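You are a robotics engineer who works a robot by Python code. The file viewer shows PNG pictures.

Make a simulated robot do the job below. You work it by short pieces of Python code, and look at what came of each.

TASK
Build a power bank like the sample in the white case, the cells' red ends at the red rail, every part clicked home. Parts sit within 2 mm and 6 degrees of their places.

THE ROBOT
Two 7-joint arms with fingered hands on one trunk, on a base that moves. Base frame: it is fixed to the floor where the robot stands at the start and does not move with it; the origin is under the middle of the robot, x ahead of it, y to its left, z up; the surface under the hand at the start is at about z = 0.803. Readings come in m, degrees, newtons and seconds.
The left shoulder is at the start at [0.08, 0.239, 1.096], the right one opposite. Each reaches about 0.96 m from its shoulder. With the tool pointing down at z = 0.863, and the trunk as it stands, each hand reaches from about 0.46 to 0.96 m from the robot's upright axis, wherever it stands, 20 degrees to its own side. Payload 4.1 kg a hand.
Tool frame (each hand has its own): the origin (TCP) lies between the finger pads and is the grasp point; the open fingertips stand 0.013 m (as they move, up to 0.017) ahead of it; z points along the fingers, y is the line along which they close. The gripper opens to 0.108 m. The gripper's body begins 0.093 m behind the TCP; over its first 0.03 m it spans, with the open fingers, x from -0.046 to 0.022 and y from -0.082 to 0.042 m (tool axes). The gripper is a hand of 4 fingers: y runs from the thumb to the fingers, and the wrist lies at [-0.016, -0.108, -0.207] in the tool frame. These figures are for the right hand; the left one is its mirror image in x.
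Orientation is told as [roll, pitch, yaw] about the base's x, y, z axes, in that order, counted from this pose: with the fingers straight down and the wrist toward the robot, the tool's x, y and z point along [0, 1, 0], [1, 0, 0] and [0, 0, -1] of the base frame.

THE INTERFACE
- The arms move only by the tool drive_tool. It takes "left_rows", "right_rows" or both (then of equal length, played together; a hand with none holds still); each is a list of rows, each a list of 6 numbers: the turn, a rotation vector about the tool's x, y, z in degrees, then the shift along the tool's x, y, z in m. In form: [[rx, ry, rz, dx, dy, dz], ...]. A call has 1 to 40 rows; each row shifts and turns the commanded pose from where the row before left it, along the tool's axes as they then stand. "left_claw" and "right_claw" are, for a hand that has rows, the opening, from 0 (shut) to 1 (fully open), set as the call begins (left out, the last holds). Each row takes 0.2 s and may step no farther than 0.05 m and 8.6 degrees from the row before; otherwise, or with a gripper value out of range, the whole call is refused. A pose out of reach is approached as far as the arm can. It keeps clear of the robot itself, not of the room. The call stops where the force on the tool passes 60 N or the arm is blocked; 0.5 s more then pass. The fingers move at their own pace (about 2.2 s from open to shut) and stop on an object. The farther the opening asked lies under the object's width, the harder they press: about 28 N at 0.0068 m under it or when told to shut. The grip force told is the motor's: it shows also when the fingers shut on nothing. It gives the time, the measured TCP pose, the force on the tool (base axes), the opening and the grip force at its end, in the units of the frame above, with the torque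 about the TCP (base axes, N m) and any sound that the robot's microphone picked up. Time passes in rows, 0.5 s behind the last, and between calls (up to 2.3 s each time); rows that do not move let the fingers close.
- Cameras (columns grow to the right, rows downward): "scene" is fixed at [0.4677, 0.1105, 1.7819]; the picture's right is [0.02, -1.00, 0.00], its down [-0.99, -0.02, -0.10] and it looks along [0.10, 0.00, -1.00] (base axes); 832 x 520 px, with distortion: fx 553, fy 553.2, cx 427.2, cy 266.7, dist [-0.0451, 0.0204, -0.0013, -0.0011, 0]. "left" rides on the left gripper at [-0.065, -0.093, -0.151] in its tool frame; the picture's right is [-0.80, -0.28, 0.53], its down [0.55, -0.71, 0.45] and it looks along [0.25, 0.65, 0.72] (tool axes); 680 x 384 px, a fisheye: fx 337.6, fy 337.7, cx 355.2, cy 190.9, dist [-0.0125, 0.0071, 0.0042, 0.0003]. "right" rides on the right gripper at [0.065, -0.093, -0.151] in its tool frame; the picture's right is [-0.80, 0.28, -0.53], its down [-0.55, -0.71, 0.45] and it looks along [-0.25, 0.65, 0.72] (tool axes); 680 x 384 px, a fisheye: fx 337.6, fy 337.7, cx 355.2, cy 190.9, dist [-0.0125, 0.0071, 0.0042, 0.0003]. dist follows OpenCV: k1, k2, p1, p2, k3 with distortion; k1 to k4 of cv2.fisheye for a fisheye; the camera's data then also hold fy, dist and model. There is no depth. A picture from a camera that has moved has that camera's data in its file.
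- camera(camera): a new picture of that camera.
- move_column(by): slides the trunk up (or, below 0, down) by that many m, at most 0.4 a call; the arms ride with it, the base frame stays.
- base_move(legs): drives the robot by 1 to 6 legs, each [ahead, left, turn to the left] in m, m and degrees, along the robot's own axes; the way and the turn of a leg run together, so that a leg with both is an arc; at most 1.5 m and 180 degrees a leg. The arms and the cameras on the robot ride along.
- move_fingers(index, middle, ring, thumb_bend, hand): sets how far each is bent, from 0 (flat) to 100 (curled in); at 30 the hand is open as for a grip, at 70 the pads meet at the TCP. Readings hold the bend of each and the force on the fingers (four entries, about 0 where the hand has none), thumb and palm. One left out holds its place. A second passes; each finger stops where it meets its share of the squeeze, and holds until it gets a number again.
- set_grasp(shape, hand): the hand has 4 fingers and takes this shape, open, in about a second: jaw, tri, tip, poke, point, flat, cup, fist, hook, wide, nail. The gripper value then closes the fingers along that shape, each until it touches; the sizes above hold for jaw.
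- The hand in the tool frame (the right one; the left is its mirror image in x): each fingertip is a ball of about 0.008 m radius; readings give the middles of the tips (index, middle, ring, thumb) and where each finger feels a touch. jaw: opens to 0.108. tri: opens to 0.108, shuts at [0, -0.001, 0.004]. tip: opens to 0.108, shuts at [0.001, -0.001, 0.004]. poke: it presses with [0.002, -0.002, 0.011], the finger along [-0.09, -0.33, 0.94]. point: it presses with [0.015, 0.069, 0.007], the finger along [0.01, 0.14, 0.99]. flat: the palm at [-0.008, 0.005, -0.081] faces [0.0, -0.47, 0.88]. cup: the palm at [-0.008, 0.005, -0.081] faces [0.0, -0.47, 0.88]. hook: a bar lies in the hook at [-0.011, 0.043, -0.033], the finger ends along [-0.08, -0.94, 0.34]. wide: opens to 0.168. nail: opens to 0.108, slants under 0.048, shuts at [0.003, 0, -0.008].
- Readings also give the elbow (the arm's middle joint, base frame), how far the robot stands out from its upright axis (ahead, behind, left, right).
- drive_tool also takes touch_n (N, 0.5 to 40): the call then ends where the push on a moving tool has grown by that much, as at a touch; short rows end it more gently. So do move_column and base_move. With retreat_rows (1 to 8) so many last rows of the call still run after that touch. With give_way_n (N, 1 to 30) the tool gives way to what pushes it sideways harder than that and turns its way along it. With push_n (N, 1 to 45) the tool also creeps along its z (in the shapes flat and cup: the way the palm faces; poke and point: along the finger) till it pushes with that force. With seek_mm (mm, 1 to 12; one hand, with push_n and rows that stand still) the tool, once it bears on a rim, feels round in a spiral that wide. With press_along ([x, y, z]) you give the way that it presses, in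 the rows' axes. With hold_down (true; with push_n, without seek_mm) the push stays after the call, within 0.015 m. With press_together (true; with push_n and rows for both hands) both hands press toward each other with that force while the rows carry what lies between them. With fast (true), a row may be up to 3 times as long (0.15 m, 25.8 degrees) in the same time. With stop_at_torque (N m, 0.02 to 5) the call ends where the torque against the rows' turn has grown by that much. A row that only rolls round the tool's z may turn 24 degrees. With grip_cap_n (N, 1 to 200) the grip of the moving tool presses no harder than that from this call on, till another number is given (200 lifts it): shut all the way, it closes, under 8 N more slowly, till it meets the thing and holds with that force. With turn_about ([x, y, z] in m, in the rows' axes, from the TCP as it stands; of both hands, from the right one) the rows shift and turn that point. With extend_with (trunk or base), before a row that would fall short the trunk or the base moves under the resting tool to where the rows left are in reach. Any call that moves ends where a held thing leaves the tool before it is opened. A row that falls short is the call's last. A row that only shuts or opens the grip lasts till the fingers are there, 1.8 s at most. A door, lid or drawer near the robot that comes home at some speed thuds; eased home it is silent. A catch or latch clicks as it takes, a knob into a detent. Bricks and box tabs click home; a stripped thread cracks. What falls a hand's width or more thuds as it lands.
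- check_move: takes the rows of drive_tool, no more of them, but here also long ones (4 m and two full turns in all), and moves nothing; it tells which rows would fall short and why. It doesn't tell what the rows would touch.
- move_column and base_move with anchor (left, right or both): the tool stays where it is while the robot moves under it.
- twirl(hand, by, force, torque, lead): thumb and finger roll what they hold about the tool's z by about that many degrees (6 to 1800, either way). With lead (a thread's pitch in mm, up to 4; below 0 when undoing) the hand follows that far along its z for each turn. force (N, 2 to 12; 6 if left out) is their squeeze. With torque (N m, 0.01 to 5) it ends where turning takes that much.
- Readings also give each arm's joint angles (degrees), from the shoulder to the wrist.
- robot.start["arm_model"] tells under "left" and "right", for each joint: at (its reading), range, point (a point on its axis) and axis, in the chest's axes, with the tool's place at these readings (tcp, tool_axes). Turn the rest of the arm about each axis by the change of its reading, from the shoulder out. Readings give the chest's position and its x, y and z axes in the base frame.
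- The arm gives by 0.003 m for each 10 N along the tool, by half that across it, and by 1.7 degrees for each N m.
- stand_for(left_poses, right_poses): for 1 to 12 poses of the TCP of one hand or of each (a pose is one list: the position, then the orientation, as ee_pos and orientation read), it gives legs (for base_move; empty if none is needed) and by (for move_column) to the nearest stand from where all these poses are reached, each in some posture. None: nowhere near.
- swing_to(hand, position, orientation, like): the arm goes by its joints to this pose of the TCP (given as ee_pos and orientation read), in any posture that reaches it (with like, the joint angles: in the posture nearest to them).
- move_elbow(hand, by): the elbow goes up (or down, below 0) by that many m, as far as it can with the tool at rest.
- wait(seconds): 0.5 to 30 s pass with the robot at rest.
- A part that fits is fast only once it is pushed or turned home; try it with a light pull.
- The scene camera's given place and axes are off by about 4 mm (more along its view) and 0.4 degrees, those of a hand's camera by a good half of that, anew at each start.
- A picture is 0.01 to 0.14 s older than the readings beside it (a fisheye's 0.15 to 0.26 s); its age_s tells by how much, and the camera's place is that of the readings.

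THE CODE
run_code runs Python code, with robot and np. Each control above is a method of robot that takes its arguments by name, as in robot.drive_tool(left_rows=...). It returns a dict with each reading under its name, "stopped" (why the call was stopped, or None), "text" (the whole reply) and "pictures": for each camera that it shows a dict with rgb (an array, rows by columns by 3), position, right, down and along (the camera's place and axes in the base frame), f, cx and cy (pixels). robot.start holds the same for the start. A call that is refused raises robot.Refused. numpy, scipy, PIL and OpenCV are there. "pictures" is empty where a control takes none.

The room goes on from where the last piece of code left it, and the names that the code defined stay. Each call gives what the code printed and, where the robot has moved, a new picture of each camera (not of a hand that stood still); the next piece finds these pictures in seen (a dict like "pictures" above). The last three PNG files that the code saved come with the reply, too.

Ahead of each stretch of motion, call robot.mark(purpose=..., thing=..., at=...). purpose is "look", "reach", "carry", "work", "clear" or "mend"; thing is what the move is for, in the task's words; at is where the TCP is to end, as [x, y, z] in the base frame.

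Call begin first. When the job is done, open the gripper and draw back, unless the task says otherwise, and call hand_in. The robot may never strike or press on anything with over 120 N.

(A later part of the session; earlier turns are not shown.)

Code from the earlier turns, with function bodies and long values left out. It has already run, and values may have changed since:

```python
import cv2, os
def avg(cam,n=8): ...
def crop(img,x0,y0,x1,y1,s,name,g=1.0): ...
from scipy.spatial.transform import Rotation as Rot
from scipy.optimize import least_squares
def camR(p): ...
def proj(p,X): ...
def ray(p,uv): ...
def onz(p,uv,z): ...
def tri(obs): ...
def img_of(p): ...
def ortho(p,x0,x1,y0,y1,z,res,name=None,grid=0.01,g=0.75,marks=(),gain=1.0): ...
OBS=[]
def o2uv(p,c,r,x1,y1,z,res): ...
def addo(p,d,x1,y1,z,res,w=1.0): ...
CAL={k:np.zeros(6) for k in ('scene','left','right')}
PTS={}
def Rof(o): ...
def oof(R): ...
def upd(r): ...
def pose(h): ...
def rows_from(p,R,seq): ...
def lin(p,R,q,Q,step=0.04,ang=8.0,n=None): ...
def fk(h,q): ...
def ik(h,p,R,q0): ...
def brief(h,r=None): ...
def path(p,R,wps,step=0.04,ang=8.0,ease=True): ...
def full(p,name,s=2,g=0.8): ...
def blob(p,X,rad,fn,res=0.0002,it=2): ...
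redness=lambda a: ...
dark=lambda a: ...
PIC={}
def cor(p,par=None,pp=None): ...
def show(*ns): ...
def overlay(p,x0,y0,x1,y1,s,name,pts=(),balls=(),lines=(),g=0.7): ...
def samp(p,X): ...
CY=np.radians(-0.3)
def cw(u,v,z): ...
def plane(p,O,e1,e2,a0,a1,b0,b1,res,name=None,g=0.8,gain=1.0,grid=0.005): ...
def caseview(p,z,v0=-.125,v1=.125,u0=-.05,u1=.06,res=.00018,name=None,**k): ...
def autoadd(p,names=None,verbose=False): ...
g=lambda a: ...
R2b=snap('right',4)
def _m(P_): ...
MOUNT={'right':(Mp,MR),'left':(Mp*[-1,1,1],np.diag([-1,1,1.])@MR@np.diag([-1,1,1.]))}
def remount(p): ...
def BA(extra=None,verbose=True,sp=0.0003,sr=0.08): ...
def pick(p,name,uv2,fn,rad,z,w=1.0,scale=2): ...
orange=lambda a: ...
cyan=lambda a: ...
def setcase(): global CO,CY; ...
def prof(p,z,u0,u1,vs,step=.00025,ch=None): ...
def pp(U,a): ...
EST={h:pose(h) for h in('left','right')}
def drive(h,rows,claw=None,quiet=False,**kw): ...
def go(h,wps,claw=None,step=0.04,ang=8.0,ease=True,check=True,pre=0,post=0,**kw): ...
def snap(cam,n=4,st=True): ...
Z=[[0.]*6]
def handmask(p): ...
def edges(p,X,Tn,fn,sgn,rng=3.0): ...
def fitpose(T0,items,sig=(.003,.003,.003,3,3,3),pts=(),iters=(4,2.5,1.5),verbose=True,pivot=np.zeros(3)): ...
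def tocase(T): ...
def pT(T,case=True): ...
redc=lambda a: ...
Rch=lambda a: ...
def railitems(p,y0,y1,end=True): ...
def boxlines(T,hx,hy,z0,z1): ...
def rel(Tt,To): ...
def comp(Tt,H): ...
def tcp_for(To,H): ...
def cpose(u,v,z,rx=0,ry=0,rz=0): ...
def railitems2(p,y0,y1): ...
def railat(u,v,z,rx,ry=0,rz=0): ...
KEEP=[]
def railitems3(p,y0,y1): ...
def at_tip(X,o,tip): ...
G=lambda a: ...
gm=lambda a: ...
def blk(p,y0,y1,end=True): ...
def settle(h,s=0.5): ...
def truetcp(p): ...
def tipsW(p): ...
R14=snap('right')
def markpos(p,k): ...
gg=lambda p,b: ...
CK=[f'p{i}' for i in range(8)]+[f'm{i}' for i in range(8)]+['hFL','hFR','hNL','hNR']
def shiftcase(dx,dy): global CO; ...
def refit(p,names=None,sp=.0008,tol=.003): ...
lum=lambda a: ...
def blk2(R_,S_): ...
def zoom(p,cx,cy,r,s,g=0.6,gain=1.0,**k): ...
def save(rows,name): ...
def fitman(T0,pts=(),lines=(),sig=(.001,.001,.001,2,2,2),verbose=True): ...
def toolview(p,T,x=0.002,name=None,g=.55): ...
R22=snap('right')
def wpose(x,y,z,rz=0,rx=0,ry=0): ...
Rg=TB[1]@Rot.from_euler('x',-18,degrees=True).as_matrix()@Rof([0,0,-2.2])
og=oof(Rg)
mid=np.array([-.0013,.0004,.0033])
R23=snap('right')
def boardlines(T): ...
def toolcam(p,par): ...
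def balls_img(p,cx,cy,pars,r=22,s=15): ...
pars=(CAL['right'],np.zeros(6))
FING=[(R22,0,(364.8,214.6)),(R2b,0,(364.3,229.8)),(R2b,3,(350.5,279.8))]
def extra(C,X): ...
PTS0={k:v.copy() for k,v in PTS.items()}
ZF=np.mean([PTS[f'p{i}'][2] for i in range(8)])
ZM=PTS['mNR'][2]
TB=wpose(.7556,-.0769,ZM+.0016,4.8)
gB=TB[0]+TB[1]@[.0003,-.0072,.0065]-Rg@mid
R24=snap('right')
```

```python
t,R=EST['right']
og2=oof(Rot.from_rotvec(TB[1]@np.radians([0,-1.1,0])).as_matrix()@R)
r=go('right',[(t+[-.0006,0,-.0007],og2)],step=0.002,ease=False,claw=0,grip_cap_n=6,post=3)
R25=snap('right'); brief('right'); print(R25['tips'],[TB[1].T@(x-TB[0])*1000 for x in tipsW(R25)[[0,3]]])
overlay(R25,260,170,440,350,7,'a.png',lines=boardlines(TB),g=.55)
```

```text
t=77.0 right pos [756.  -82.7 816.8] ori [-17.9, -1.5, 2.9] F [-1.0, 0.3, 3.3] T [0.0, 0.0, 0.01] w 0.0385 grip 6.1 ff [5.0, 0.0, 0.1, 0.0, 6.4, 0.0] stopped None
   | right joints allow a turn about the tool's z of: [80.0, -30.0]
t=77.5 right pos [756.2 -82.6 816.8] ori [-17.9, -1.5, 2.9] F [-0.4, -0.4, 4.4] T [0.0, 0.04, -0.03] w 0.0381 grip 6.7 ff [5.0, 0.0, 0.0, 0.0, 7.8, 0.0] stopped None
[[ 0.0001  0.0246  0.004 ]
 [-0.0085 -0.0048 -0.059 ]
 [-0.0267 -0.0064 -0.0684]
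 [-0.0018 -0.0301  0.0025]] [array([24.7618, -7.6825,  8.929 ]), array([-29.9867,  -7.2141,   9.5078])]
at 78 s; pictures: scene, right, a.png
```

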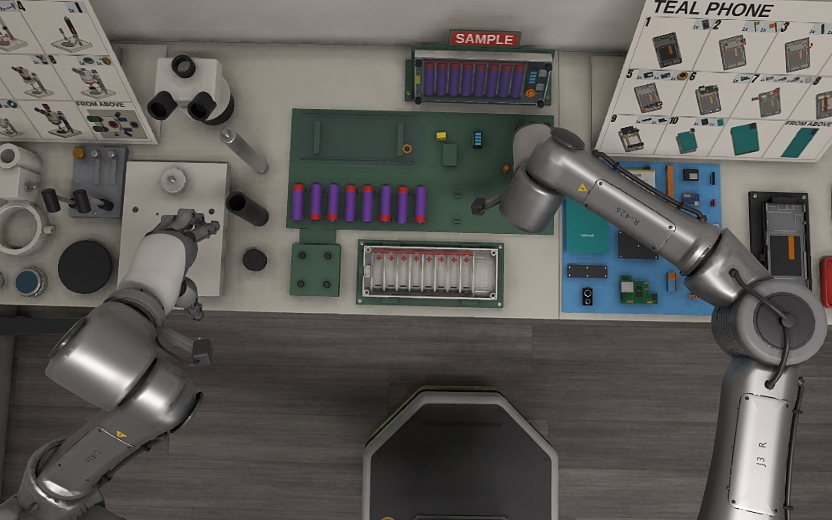

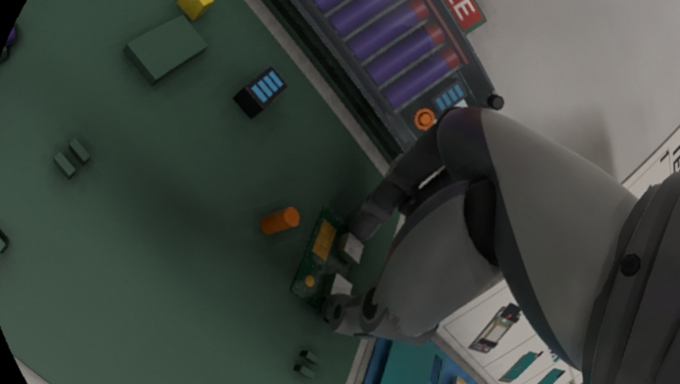

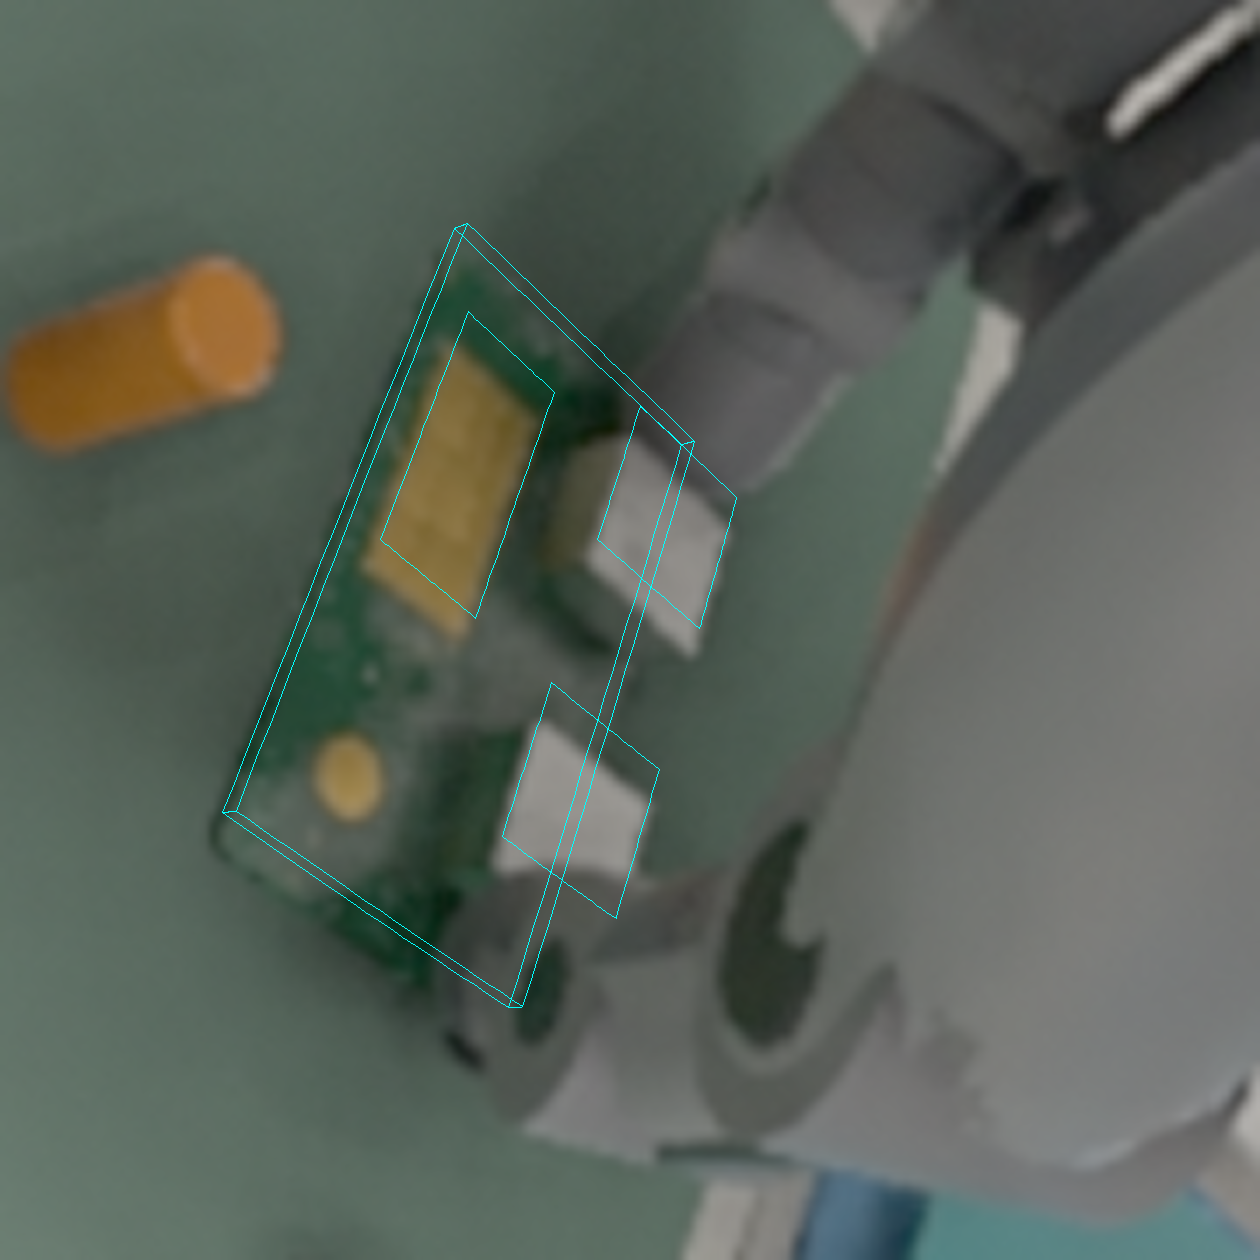

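```python
t,R=EST['right']
robot.mark(purpose='carry',thing='board',at=[float(a) for a in cw(0,-.1,.83)])
r=go('right',[(t+[0,0,.022],oof(R))],step=0.007)
R26=snap('right'); brief('right'); print(R26['tips'])
TB25=(TB[0]+TB[1]@[-.0027,0,0],TB[1]); HB=rel(R25['tcp'],TB25); Tg=comp(R26['tcp'],HB)
overlay(R26,260,170,440,350,7,'a.png',lines=boardlines(Tg),g=.55)
```

```text
t=78.8 right pos [755.6 -81.7 826.6] ori [-17.8, -1.4, 3.0] F [0.6, -0.3, 0.2] T [0.0, 0.0, -0.01] w 0.0203 grip 0.0 ff [0.0, 0.0, 0.0, 0.0, 0.1, 0.0] stopped stopped in row 4 (right hand): the held thing left the tool; the commanded pose is now the measured one
   | right joints allow a turn about the tool's z of: [80.0, -30.0]
   | stopped in row 4 (right hand): the held thing left the tool; the commanded pose is now the measured one
t=79.6 right pos [755.5 -81.7 826.8] ori [-17.8, -1.4, 3.0] F [0.7, 0.2, 1.1] T [-0.04, -0.01, 0.02] w 0.0 grip 0.1 ff [0.0, 0.1, 0.0, 0.0, 0.0, 0.0] stopped None
[[ 0.002   0.0051  0.0057]
 [-0.0098 -0.004  -0.0507]
 [-0.0268 -0.0069 -0.0608]
 [ 0.0013 -0.0102  0.0036]]
at 80 s; pictures: scene, right, a.png
```

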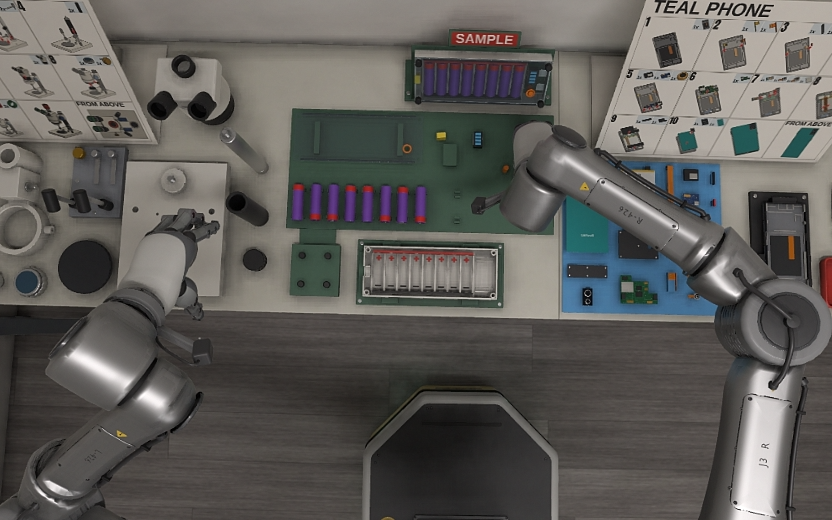

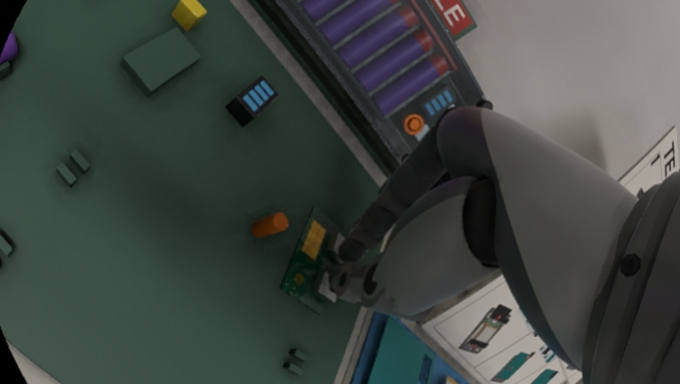

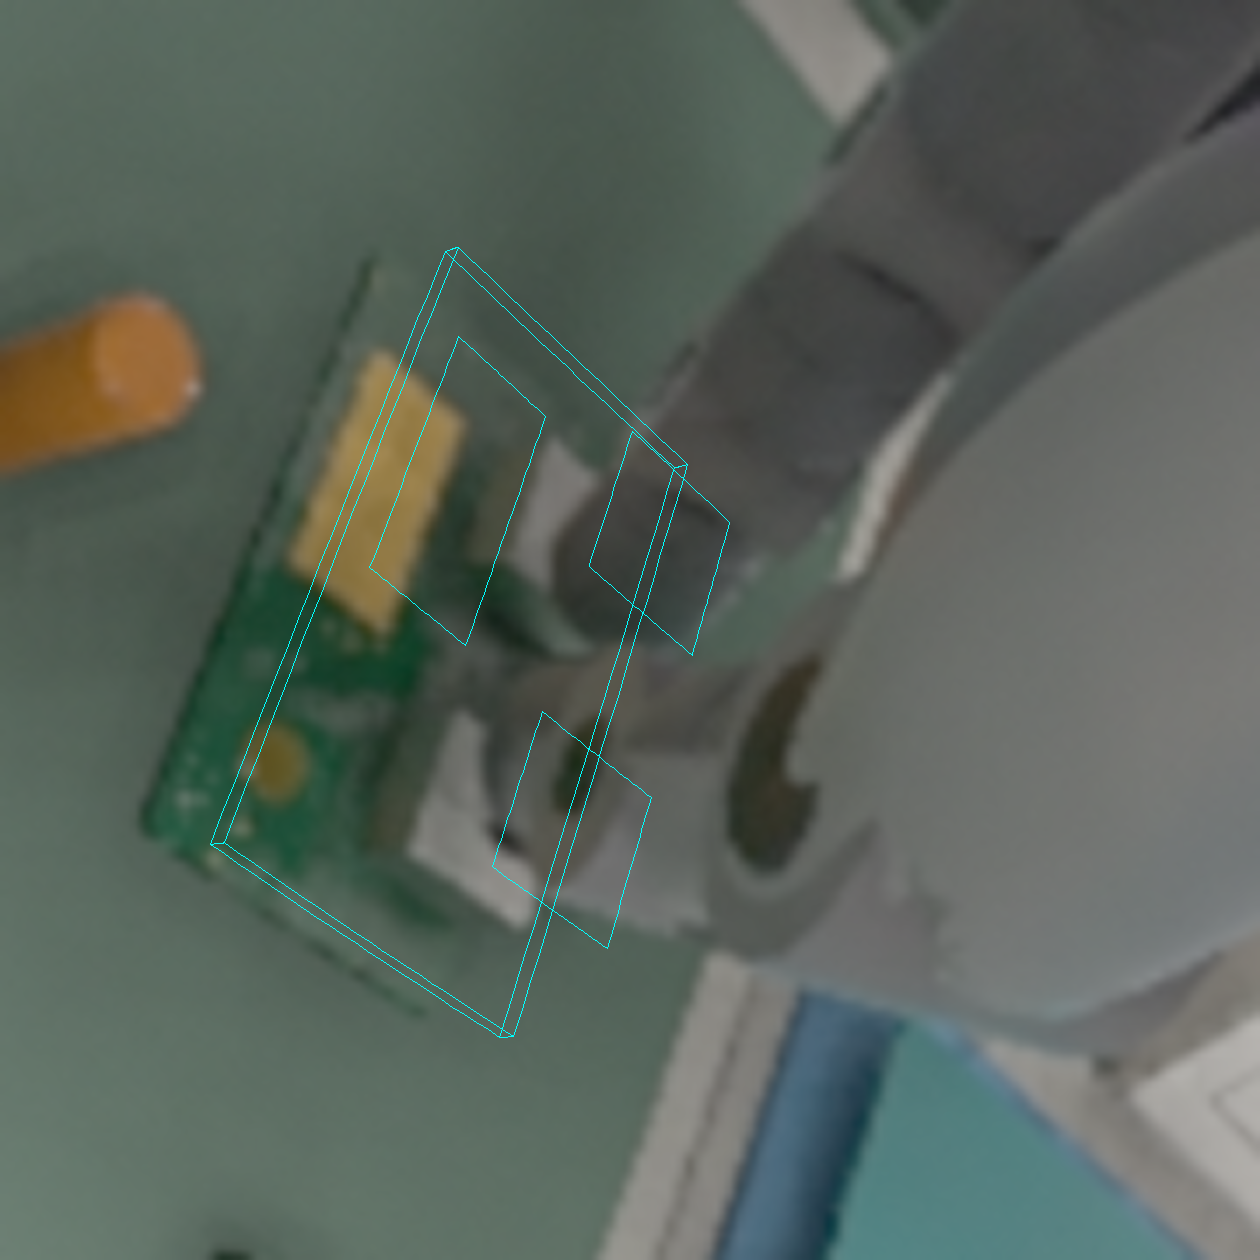

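```python
robot.mark(purpose='mend',thing='board',at=[.753,-.083,.805])
EST['right']=pose('right'); t,R=EST['right']
r=upd(robot.set_grasp(shape='nail',hand='right')); brief('right',r)
og=np.array([0,0,3.0])
r=go('right',[(np.array([.753,-.083,.826]),og)],claw=0.43,step=0.01,ang=6)
R27=snap('right'); brief('right'); print(R27['tips'])
def refit2(p,items,sp=.0007):
    D=[(PTS[k],blob(p,PTS[k],rad,fn,it=4)[0]) for k,rad,fn in items]
    X=np.array([d[0] for d in D]); U=np.array([d[1] for d in D]); sg=np.array([np.radians(.1)]*3+[sp]*3)
    s=least_squares(lambda v:np.concatenate([(proj(cor(p,None,v),X)-U).ravel()/.5,v/sg]),np.zeros(6),x_scale=sg)
    PIC[id(p)]=s.x; KEEP.append(p); print('  refit2',np.degrees(s.x[:3]).round(2),(s.x[3:]*1000).round(2),(s.fun[:-6]*.5).round(2))
BT=('btn',.0065,lambda a:a[...,0]+a[...,1]); GA=('gauge',.016,cyan); RI=('ring',.012,orange)
refit2(R27,[BT,GA,RI])
plane(R27,(0,0,ZM+.0016),(0,-1,0),(1,0,0),.04,.11,.715,.795,.00008,'b.png',g=.6)
overlay(R27,260,170,440,360,6,'a.png',g=.55,balls=[(x,.008) for x in tipsW(R27)[[0,3]]])
```

```text
t=80.5 right pos [755.5 -81.7 826.7] ori [-17.8, -1.4, 3.0] F [-0.5, 0.6, -0.3] T [0.0, -0.01, -0.01] w 0.1027 grip 0.0 ff [0.1, 0.0, 0.1, 0.0, 0.0, 0.0] stopped None
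t=82.0 right pos [751.5 -82.9 827.3] ori [-0.1, -0.1, 3.3] F [-1.0, 0.1, 0.2] T [0.0, 0.02, -0.01] w 0.0514 grip 0.3 ff [0.0, 0.0, 0.0, 0.0, 0.0, 0.0] stopped None
   | right joints allow a turn about the tool's z of: [100.0, -30.0]
t=82.5 right pos [751.4 -83.2 827.1] ori [-0.1, -0.1, 3.3] F [0.4, 0.9, 0.6] T [-0.01, 0.0, -0.02] w 0.0477 grip 0.1 ff [0.0, 0.0, 0.0, 0.0, 0.1, 0.0] stopped None
[[ 0.      0.0313 -0.0079]
 [-0.0098 -0.004  -0.0507]
 [-0.0269 -0.0078 -0.0598]
 [-0.0024 -0.0314 -0.0093]]
  refit2 [-0.02  0.   -0.07] [ 1.05  1.11 -0.11] [-0.29 -0.4  -0.03  0.06  0.33  0.08]
at 82 s; pictures: scene, right, b.png, a.png
```

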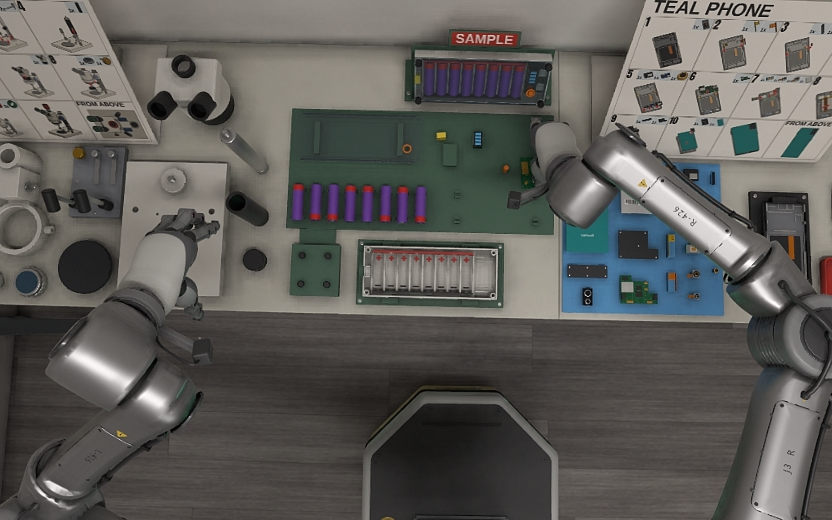

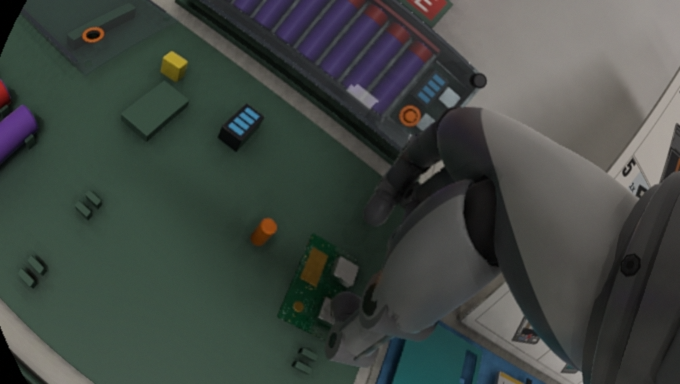

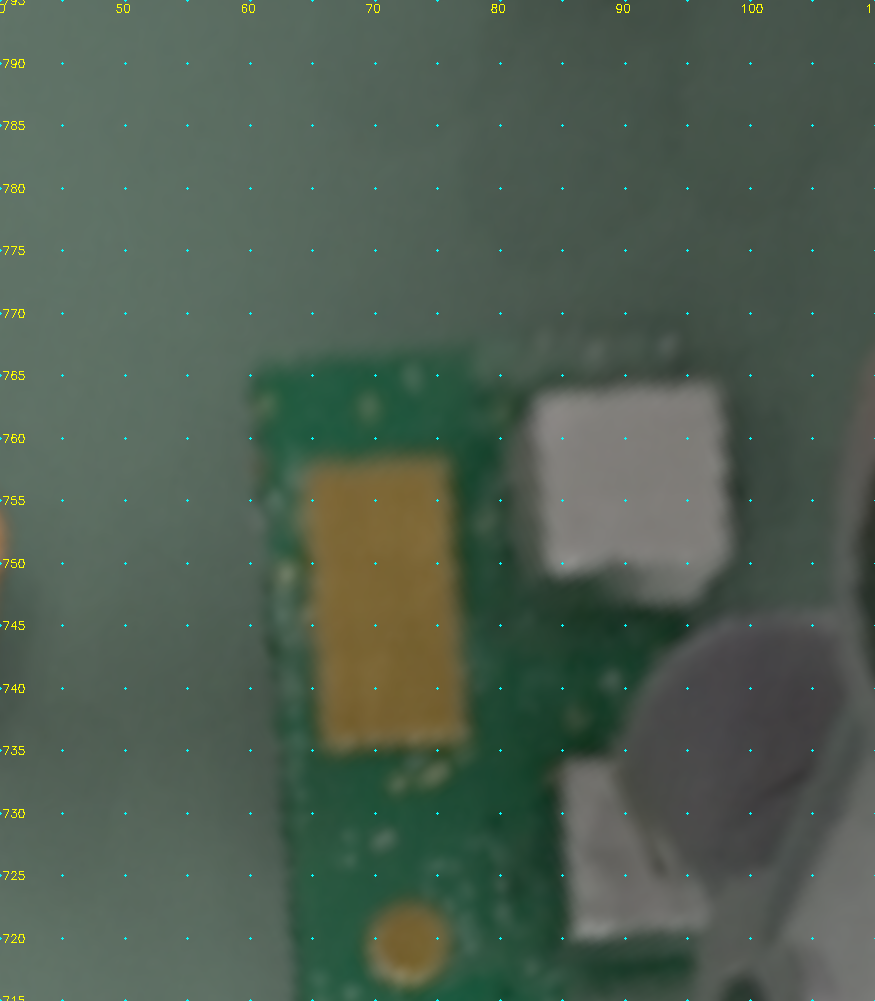

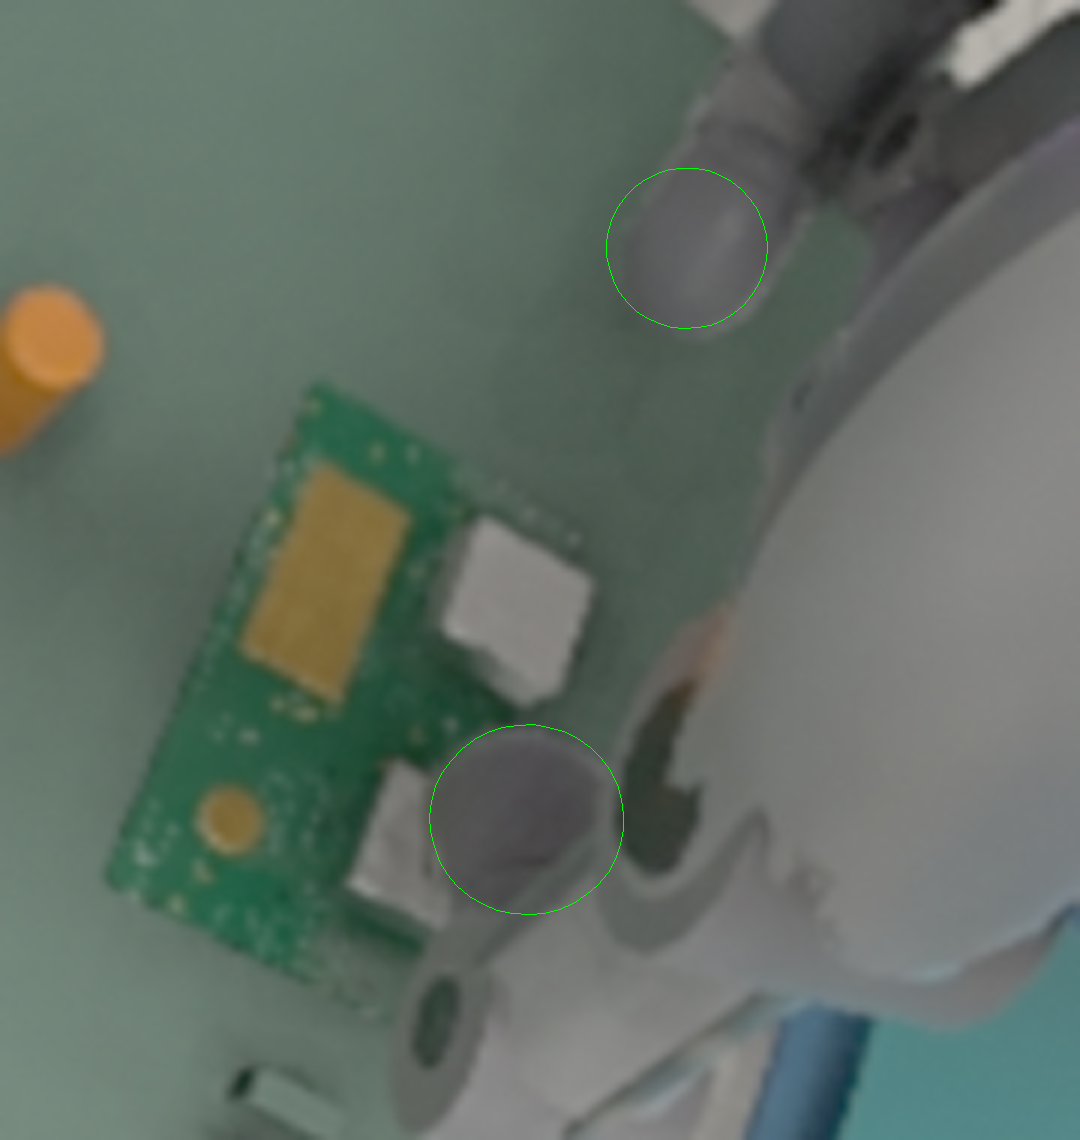

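```python
TB=wpose(.7377,-.0785,ZM+.0016,3.8)
EST['right']=truetcp(R27)
og=np.array([0,0,3.8-2.2]); mid=np.array([-.0012,0,0])
gB=TB[0]+TB[1]@[.001,-.0078,0]-Rof(og)@mid; print(gB)
r=go('right',[(gB+[0,0,.012],og),(gB+[0,0,.004],og)],step=0.008)
r=go('right',[(gB-[0,0,.004],og)],step=0.0015,ease=False,touch_n=3)
r=drive('right',Z*4,claw=0,grip_cap_n=5,push_n=3)
R28=snap('right'); brief('right'); refit2(R28,[BT,GA]); print(R28['tips'],[TB[1].T@(x-TB[0])*1000 for x in tipsW(R28)[[0,3]]])
overlay(R28,260,170,440,360,6,'a.png',lines=boardlines(TB),g=.55)
```

```text
[ 0.7392 -0.085   0.8047]
t=83.8 right pos [739.3 -84.5 807.7] ori [0.3, -0.2, 1.4] F [0.1, 0.7, -0.1] T [-0.04, -0.02, -0.01] w 0.0478 grip 0.1 ff [0.1, 0.0, 0.0, 0.1, 0.0, 0.0] stopped None
   | right joints allow a turn about the tool's z of: [100.0, -30.0]
t=85.3 right pos [739.  -84.4 804.8] ori [0.3, -0.1, 1.4] F [-1.0, 0.7, 1.2] T [-0.01, 0.02, 0.01] w 0.0477 grip 0.0 ff [0.0, 0.0, 0.0, 0.1, 0.8, 0.1] stopped stopped in row 5 (right hand): the force on the tool changed by as much as was asked; the commanded pose now lies on the row's line, as far along as the tool got
   | right joints allow a turn about the tool's z of: [100.0, -30.0]
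   | stopped in row 5 (right hand): the force on the tool changed by as much as was asked; the commanded pose now lies on the row's line, as far along as the tool got
t=87.0 right pos [739.3 -84.5 804.9] ori [0.3, -0.3, 1.4] F [0.2, -0.5, 2.2] T [0.01, -0.04, 0.02] w 0.0371 grip 4.5 ff [4.8, 0.0, 0.0, 0.0, 3.6, 0.1] stopped None
   | right joints allow a turn about the tool's z of: [100.0, -30.0]
t=87.5 right pos [739.4 -84.3 804.7] ori [0.3, -0.3, 1.4] F [0.2, -0.7, 2.7] T [0.02, -0.03, 0.03] w 0.0374 grip 5.4 ff [4.9, 0.1, 0.1, 0.0, 3.8, 0.0] stopped None
  refit2 [ 0.    0.01 -0.01] [ 0.68 -0.53  0.39] [ 0.29 -0.2  -0.09  0.15]
[[ 0.0011  0.0254 -0.0085]
 [-0.0098 -0.0036 -0.0619]
 [-0.0273 -0.006  -0.0682]
 [-0.001  -0.0271 -0.0098]] [array([27.336 , -6.4859,  9.0476]), array([-25.212 ,  -6.3858,  10.074 ])]
at 88 s; pictures: scene, right, a.png
```

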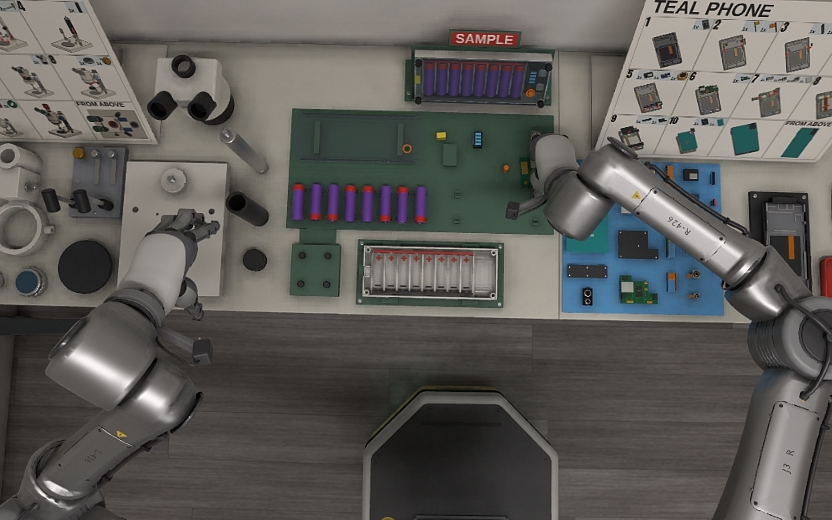

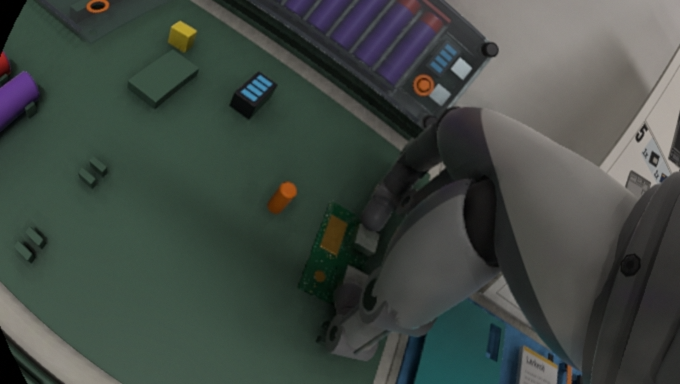

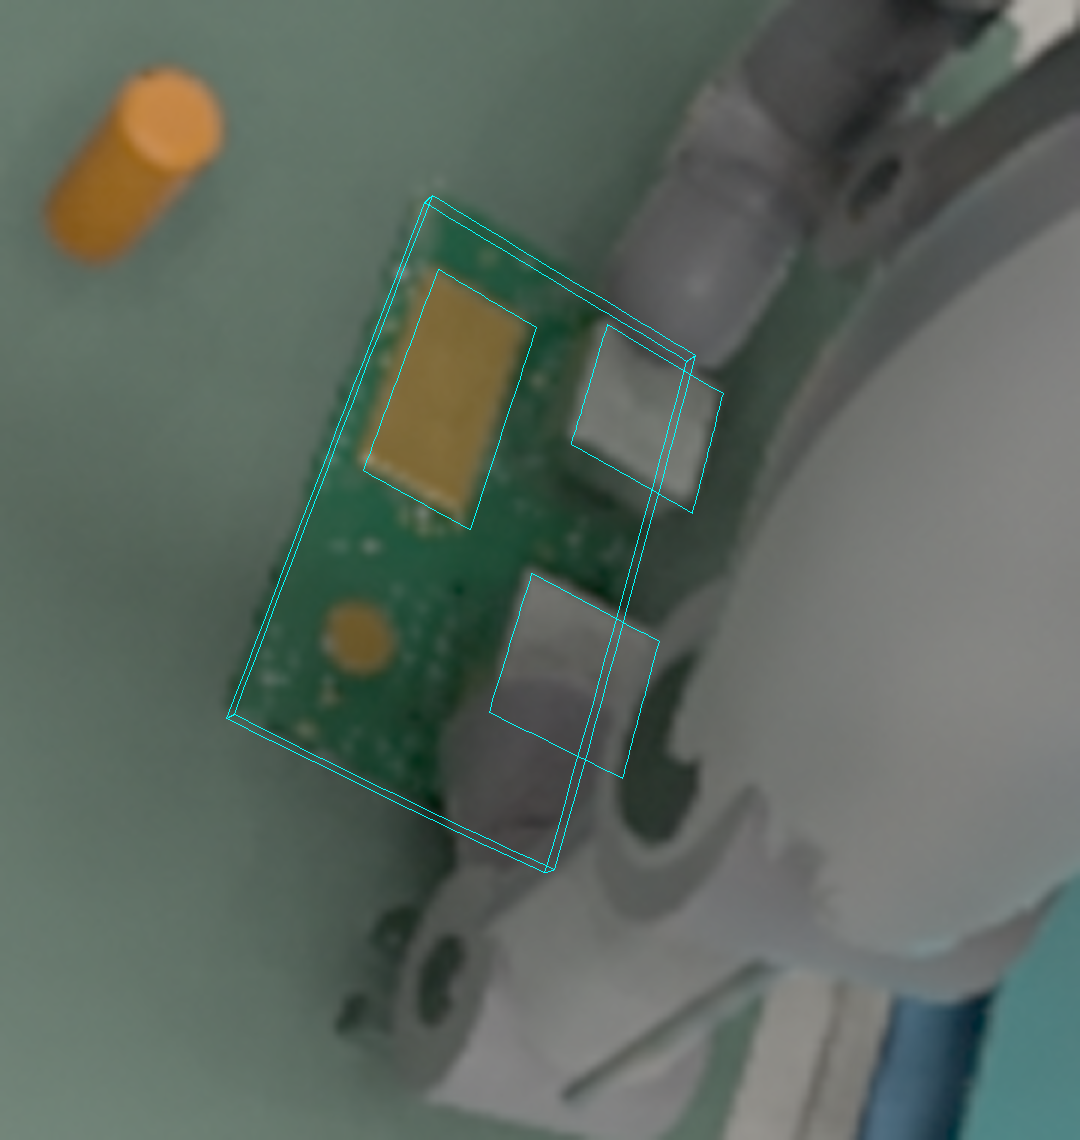

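```python
HB=rel(truetcp(R28),(TB[0]+TB[1]@[.0005,.0002,0],TB[1]))
EST['right']=truetcp(R28); t,R=EST['right']
robot.mark(purpose='carry',thing='board',at=[float(a) for a in cw(0,-.1,.828)])
r=go('right',[(t+[0,0,.03],oof(R))],step=0.008)
R29=snap('right'); brief('right'); print(R29['tips'])
overlay(R29,260,170,440,360,6,'a.png',lines=boardlines(comp(R29['tcp'],HB)),g=.55)
```

```text
t=89.1 right pos [739.9 -86.4 833. ] ori [0.3, -0.2, 1.4] F [-0.7, 0.2, -0.9] T [0.01, 0.0, 0.0] w 0.0332 grip 5.0 ff [3.9, 0.0, 0.0, 0.0, 3.7, 0.0] stopped None
   | right joints allow a turn about the tool's z of: [100.0, -30.0]
t=89.6 right pos [739.9 -86.2 833. ] ori [0.3, -0.2, 1.4] F [0.0, -0.7, -0.3] T [0.0, 0.01, 0.01] w 0.0332 grip 5.1 ff [3.9, 0.0, 0.0, 0.1, 3.8, 0.0] stopped None
[[ 0.0013  0.0236 -0.0081]
 [-0.0098 -0.0036 -0.0619]
 [-0.0273 -0.006  -0.0682]
 [-0.0012 -0.0265 -0.0094]]
at 90 s; pictures: scene, right, a.png
```

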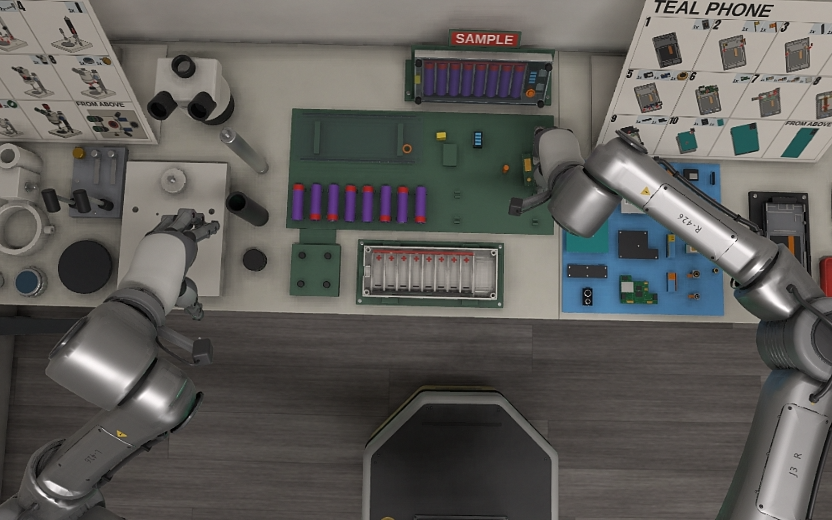

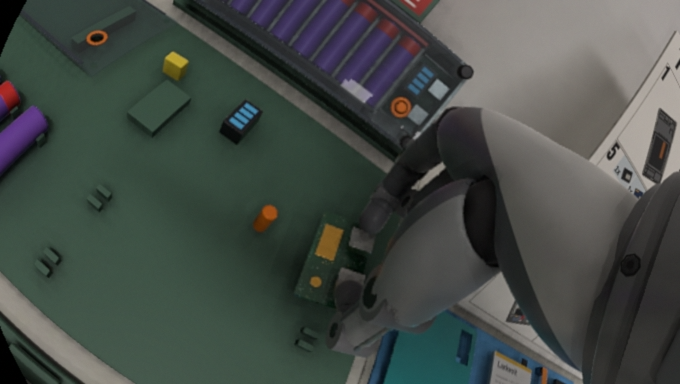

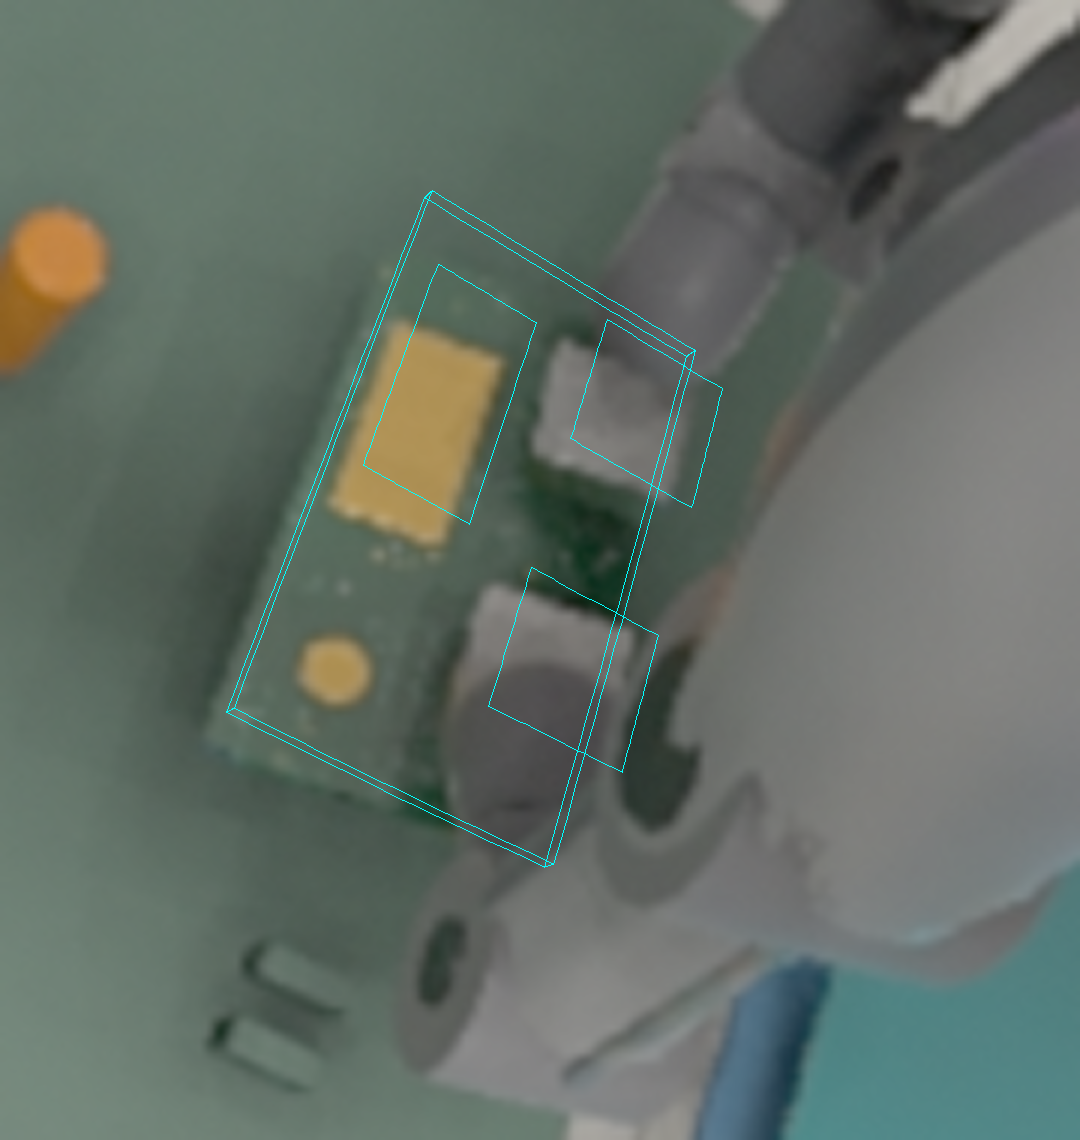

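```python
gold=lambda a:a[...,0]-a[...,2]
PADC=np.array([.0094,.0074]); 
def rect_items(p,c,hx,hy,z,fn,sides='FNLR',m=.0015):
    it=[]
    if 'F' in sides: it.append((p,(c[0]+hx,c[1]-hy+m,z),(c[0]+hx,c[1]+hy-m,z),(1,0,0),fn,-1))
    if 'N' in sides: it.append((p,(c[0]-hx,c[1]-hy+m,z),(c[0]-hx,c[1]+hy-m,z),(-1,0,0),fn,-1))
    if 'L' in sides: it.append((p,(c[0]-hx+m,c[1]+hy,z),(c[0]+hx-m,c[1]+hy,z),(0,1,0),fn,-1))
    if 'R' in sides: it.append((p,(c[0]-hx+m,c[1]-hy,z),(c[0]+hx-m,c[1]-hy,z),(0,-1,0),fn,-1))
    return it
def circ_item(p,c,r,z,fn,sgn=-1,a0=0,a1=360):
    its=[]; A=np.radians(np.linspace(a0,a1,9))
    for a,b in zip(A[:-1],A[1:]):
        t=np.linspace(a,b,4); its.append((p,np.stack([c[0]+r*np.cos(t),c[1]+r*np.sin(t),np.full(4,z)],1),None,(np.cos((a+b)/2),np.sin((a+b)/2),0),fn,sgn))
    return its
# board features measured in the flat views
TB0=wpose(.7556,-.0769,ZM+.0016,4.8)
for nm,its in (('pad',rect_items(R22,PADC,.01175,.00575,.0002,gold)),('dot',circ_item(R22,(-.0177,.007),.003,.0002,gold)),('p1',rect_items(R22,(.014,-.0096),.007,.007,.007,lum)),('p2',rect_items(R22,(-.014,-.0096),.007,.007,.007,lum))):
    T=fitpose(TB0,its,sig=(.002,.002,1e-6,1e-3,1e-3,1e-3)); print(nm,(TB0[1].T@(T[0]-TB0[0])*1000).round(2))
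P6=lambda c,r:(260+(c+.5)/6-.5,170+(r+.5)/6-.5)
pz=.0002
mp=[((.02115,.01315,pz),(396,321)),((.02115,.00165,pz),(503,360)),((-.00235,.00165,pz),(443,548)),((-.00235,.01315,pz),(331,505)),((-.0177,.007,pz),(335,670)),((.021,-.0026,.007),(562,341)),((.007,-.0026,.007),(533,453)),((.007,-.0166,.007),(667,498)),((-.007,-.0026,.007),(490,585)),((-.007,-.0166,.007),(633,632))]
refit2(R29,[BT,GA,RI])
T29=fitman(comp(truetcp(R29),HB),[(R29,X,P6(*uv),.6) for X,uv in mp],sig=(.002,.003,.003,20,5,5)); pT(T29,False)
print([T29[1].T@(x-T29[0])*1000 for x in tipsW(R29)[[0,3]]])
overlay(R29,260,170,440,360,6,'a.png',lines=boardlines(T29),g=.55)
```

```text
resid ['5:0.60/0.00', '5:0.54/0.15', '13:0.09/0.10', '13:0.09/0.15']
pad [ 0.   0.1 -0. ]
  resid ['4:-0.02/0.08', '4:0.25/0.11', '4:0.20/0.19', '4:-0.25/0.05', '4:0.09/0.12', '4:0.25/0.05', '4:0.08/0.04', '4:-0.07/0.04']
dot [-0.08  0.34 -0.  ]
  resid ['7:0.29/0.11', '7:0.28/0.12', '7:-0.05/0.09', '7:-0.05/0.12']
p1 [ 0.22 -0.33 -0.  ]
  resid ['7:0.37/0.09', '7:0.36/0.13', '7:0.01/0.12', '7:0.00/0.08']
p2 [ 0.24 -0.47 -0.  ]
  refit2 [0.02 0.01 0.05] [-0.3   1.12  0.21] [ 0.04 -0.18 -0.21  0.07 -0.26 -0.1 ]
  res/sd [ 0.4 -1.   0.5 -0.3 -0.4  1.1 -1.4  0.9  1.2  0.2  0.4 -0.6 -1.3  0.1  0.   2.  -0.  -2.1  0.6 -0.5] sd [0.77 0.45 1.21 1.23 1.02 0.52]
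  xyz [736.93 -79.13 827.67] rot [-16.41   2.79   3.17]
[array([25.2303, -9.5379, 12.7979]), array([-24.9212, -10.1311,  11.2408])]
at 90 s; pictures: a.png
```

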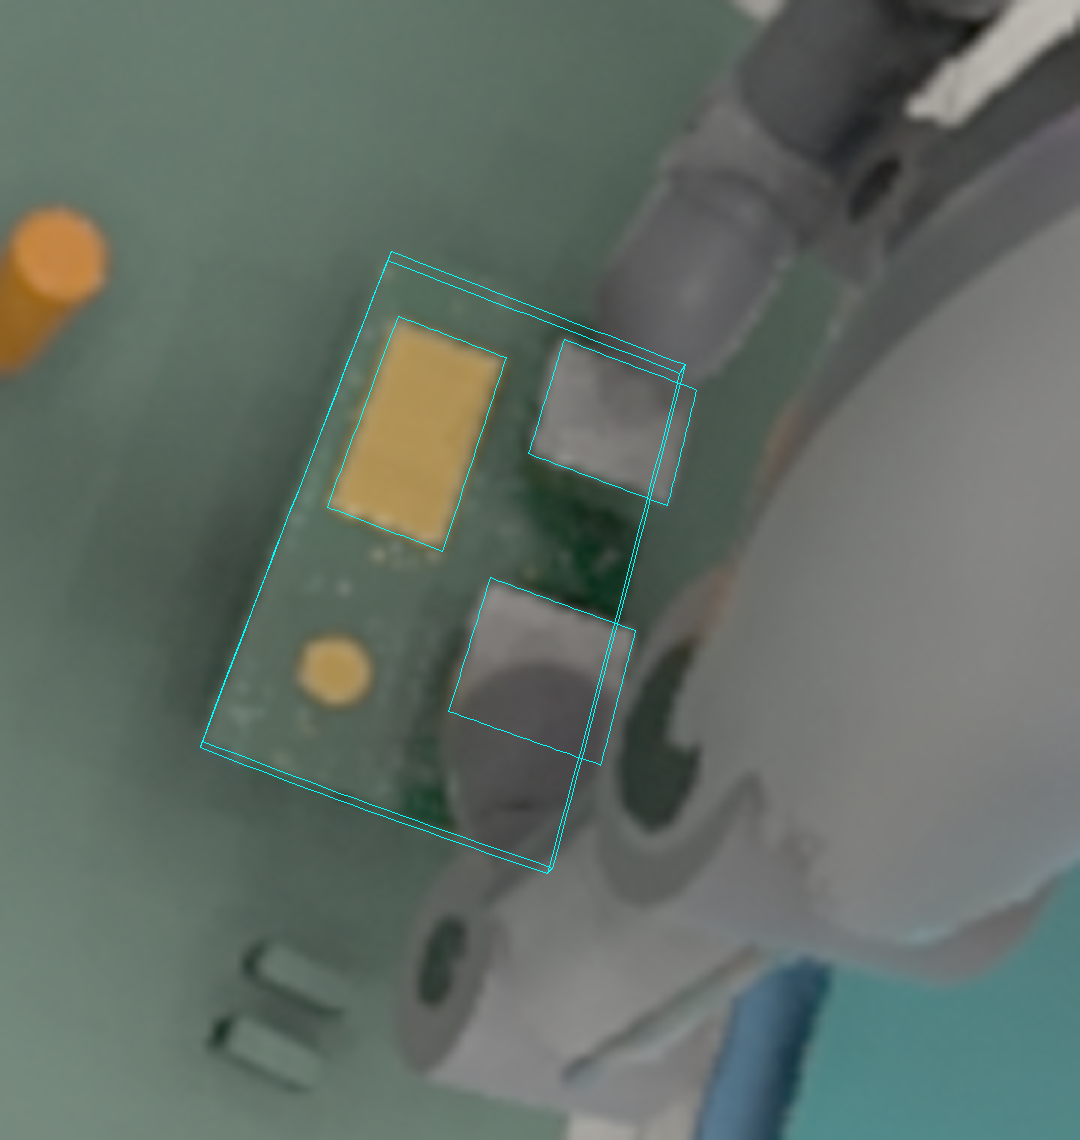

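```python
PADC=np.array([.0094,.0075])
def boarditems(p,ports=True):
    it=rect_items(p,PADC,.0114,.0057,.0002,gold)+circ_item(p,(-.0178,.0073),.003,.0002,gold)
    if ports: it+=rect_items(p,(.0142,-.00995),.0068,.007,.007,lum,'NL')+rect_items(p,(-.0138,-.01005),.0068,.007,.007,lum,'F')
    return it
T29=fitpose(T29,boarditems(R29),sig=(.001,.002,.002,5,3,3),iters=(2,1.5)); pT(T29,False); print([T29[1].T@(x-T29[0])*1000 for x in tipsW(R29)[[0,3]]])
HB=rel(truetcp(R29),T29); EST['right']=truetcp(R29)
def boardat(u,v,z,rx,ry=0,rz=0):
    t,R=cpose(u,v,z,rx,ry,rz); return t-R@np.array([0,.0162,-.0016]),R
t,o=tcp_for(boardat(0,-.0785,ZF+.014,-23),HB); print(t,o)
p0,R=EST['right']
r=go('right',[(p0+[-.02,.005,.018],oof(R)),(t+[.02,-.005,.022],o),(t+[0,0,.012],o),(t,o)],step=0.022)
R30=snap('right'); brief('right'); print(R30['tips'])
refit(R30,['p3','p4','p5','p6','p7','m3','m4','m5','m6','m7'])
Tg=comp(truetcp(R30),HB); pT(Tg)
overlay(R30,240,170,440,384,6,'a.png',lines=boardlines(Tg),g=.7,pts=list(PTS.values()))
```

```text
resid ['5:0.09/0.05', '5:0.18/0.06', '13:0.11/0.08', '13:0.02/0.04', '4:-0.04/0.05', '4:-0.04/0.05', '4:0.15/0.05', '4:0.02/0.04', '4:-0.04/0.04', '4:0.09/0.00', '4:0.05/0.05', '4:-0.09/0.07', '7:0.11/0.18', '7:-0.25/0.38', '7:0.28/0.13']
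  xyz [738.64 -79.98 824.74] rot [-17.67   0.96   3.75]
[array([23.9455, -9.7885, 14.7857]), array([-26.2305, -10.3435,  14.8983])]
[0.5513 0.0014 0.841 ] [-4.972  -1.362  -2.7868]
t=92.7 right pos [550.7   0.6 840.8] ori [-5.2, -1.3, -3.1] F [-0.8, -0.5, -0.1] T [0.02, -0.02, -0.04] w 0.033 grip 5.0 ff [3.7, 0.0, 0.1, 0.0, 3.8, 0.0] stopped None
   | right joints allow a turn about the tool's z of: [280.0, -60.0]
t=93.2 right pos [550.9   0.4 841.1] ori [-5.2, -1.3, -3.1] F [-0.5, 0.4, 0.9] T [0.0, 0.01, 0.0] w 0.033 grip 4.9 ff [3.8, 0.0, 0.0, 0.0, 3.8, 0.0] stopped None
[[ 0.0013  0.0236 -0.0081]
 [-0.0098 -0.0036 -0.0619]
 [-0.0273 -0.006  -0.0682]
 [-0.0012 -0.0265 -0.0094]]
  refit 10 [-0.07  0.08  0.03] [0.75 1.57 0.16] rms 1.16
  uvz [  0.34 -92.23 832.32] rot [-23.29   0.15  -0.29]
at 93 s; pictures: scene, right, a.png
```

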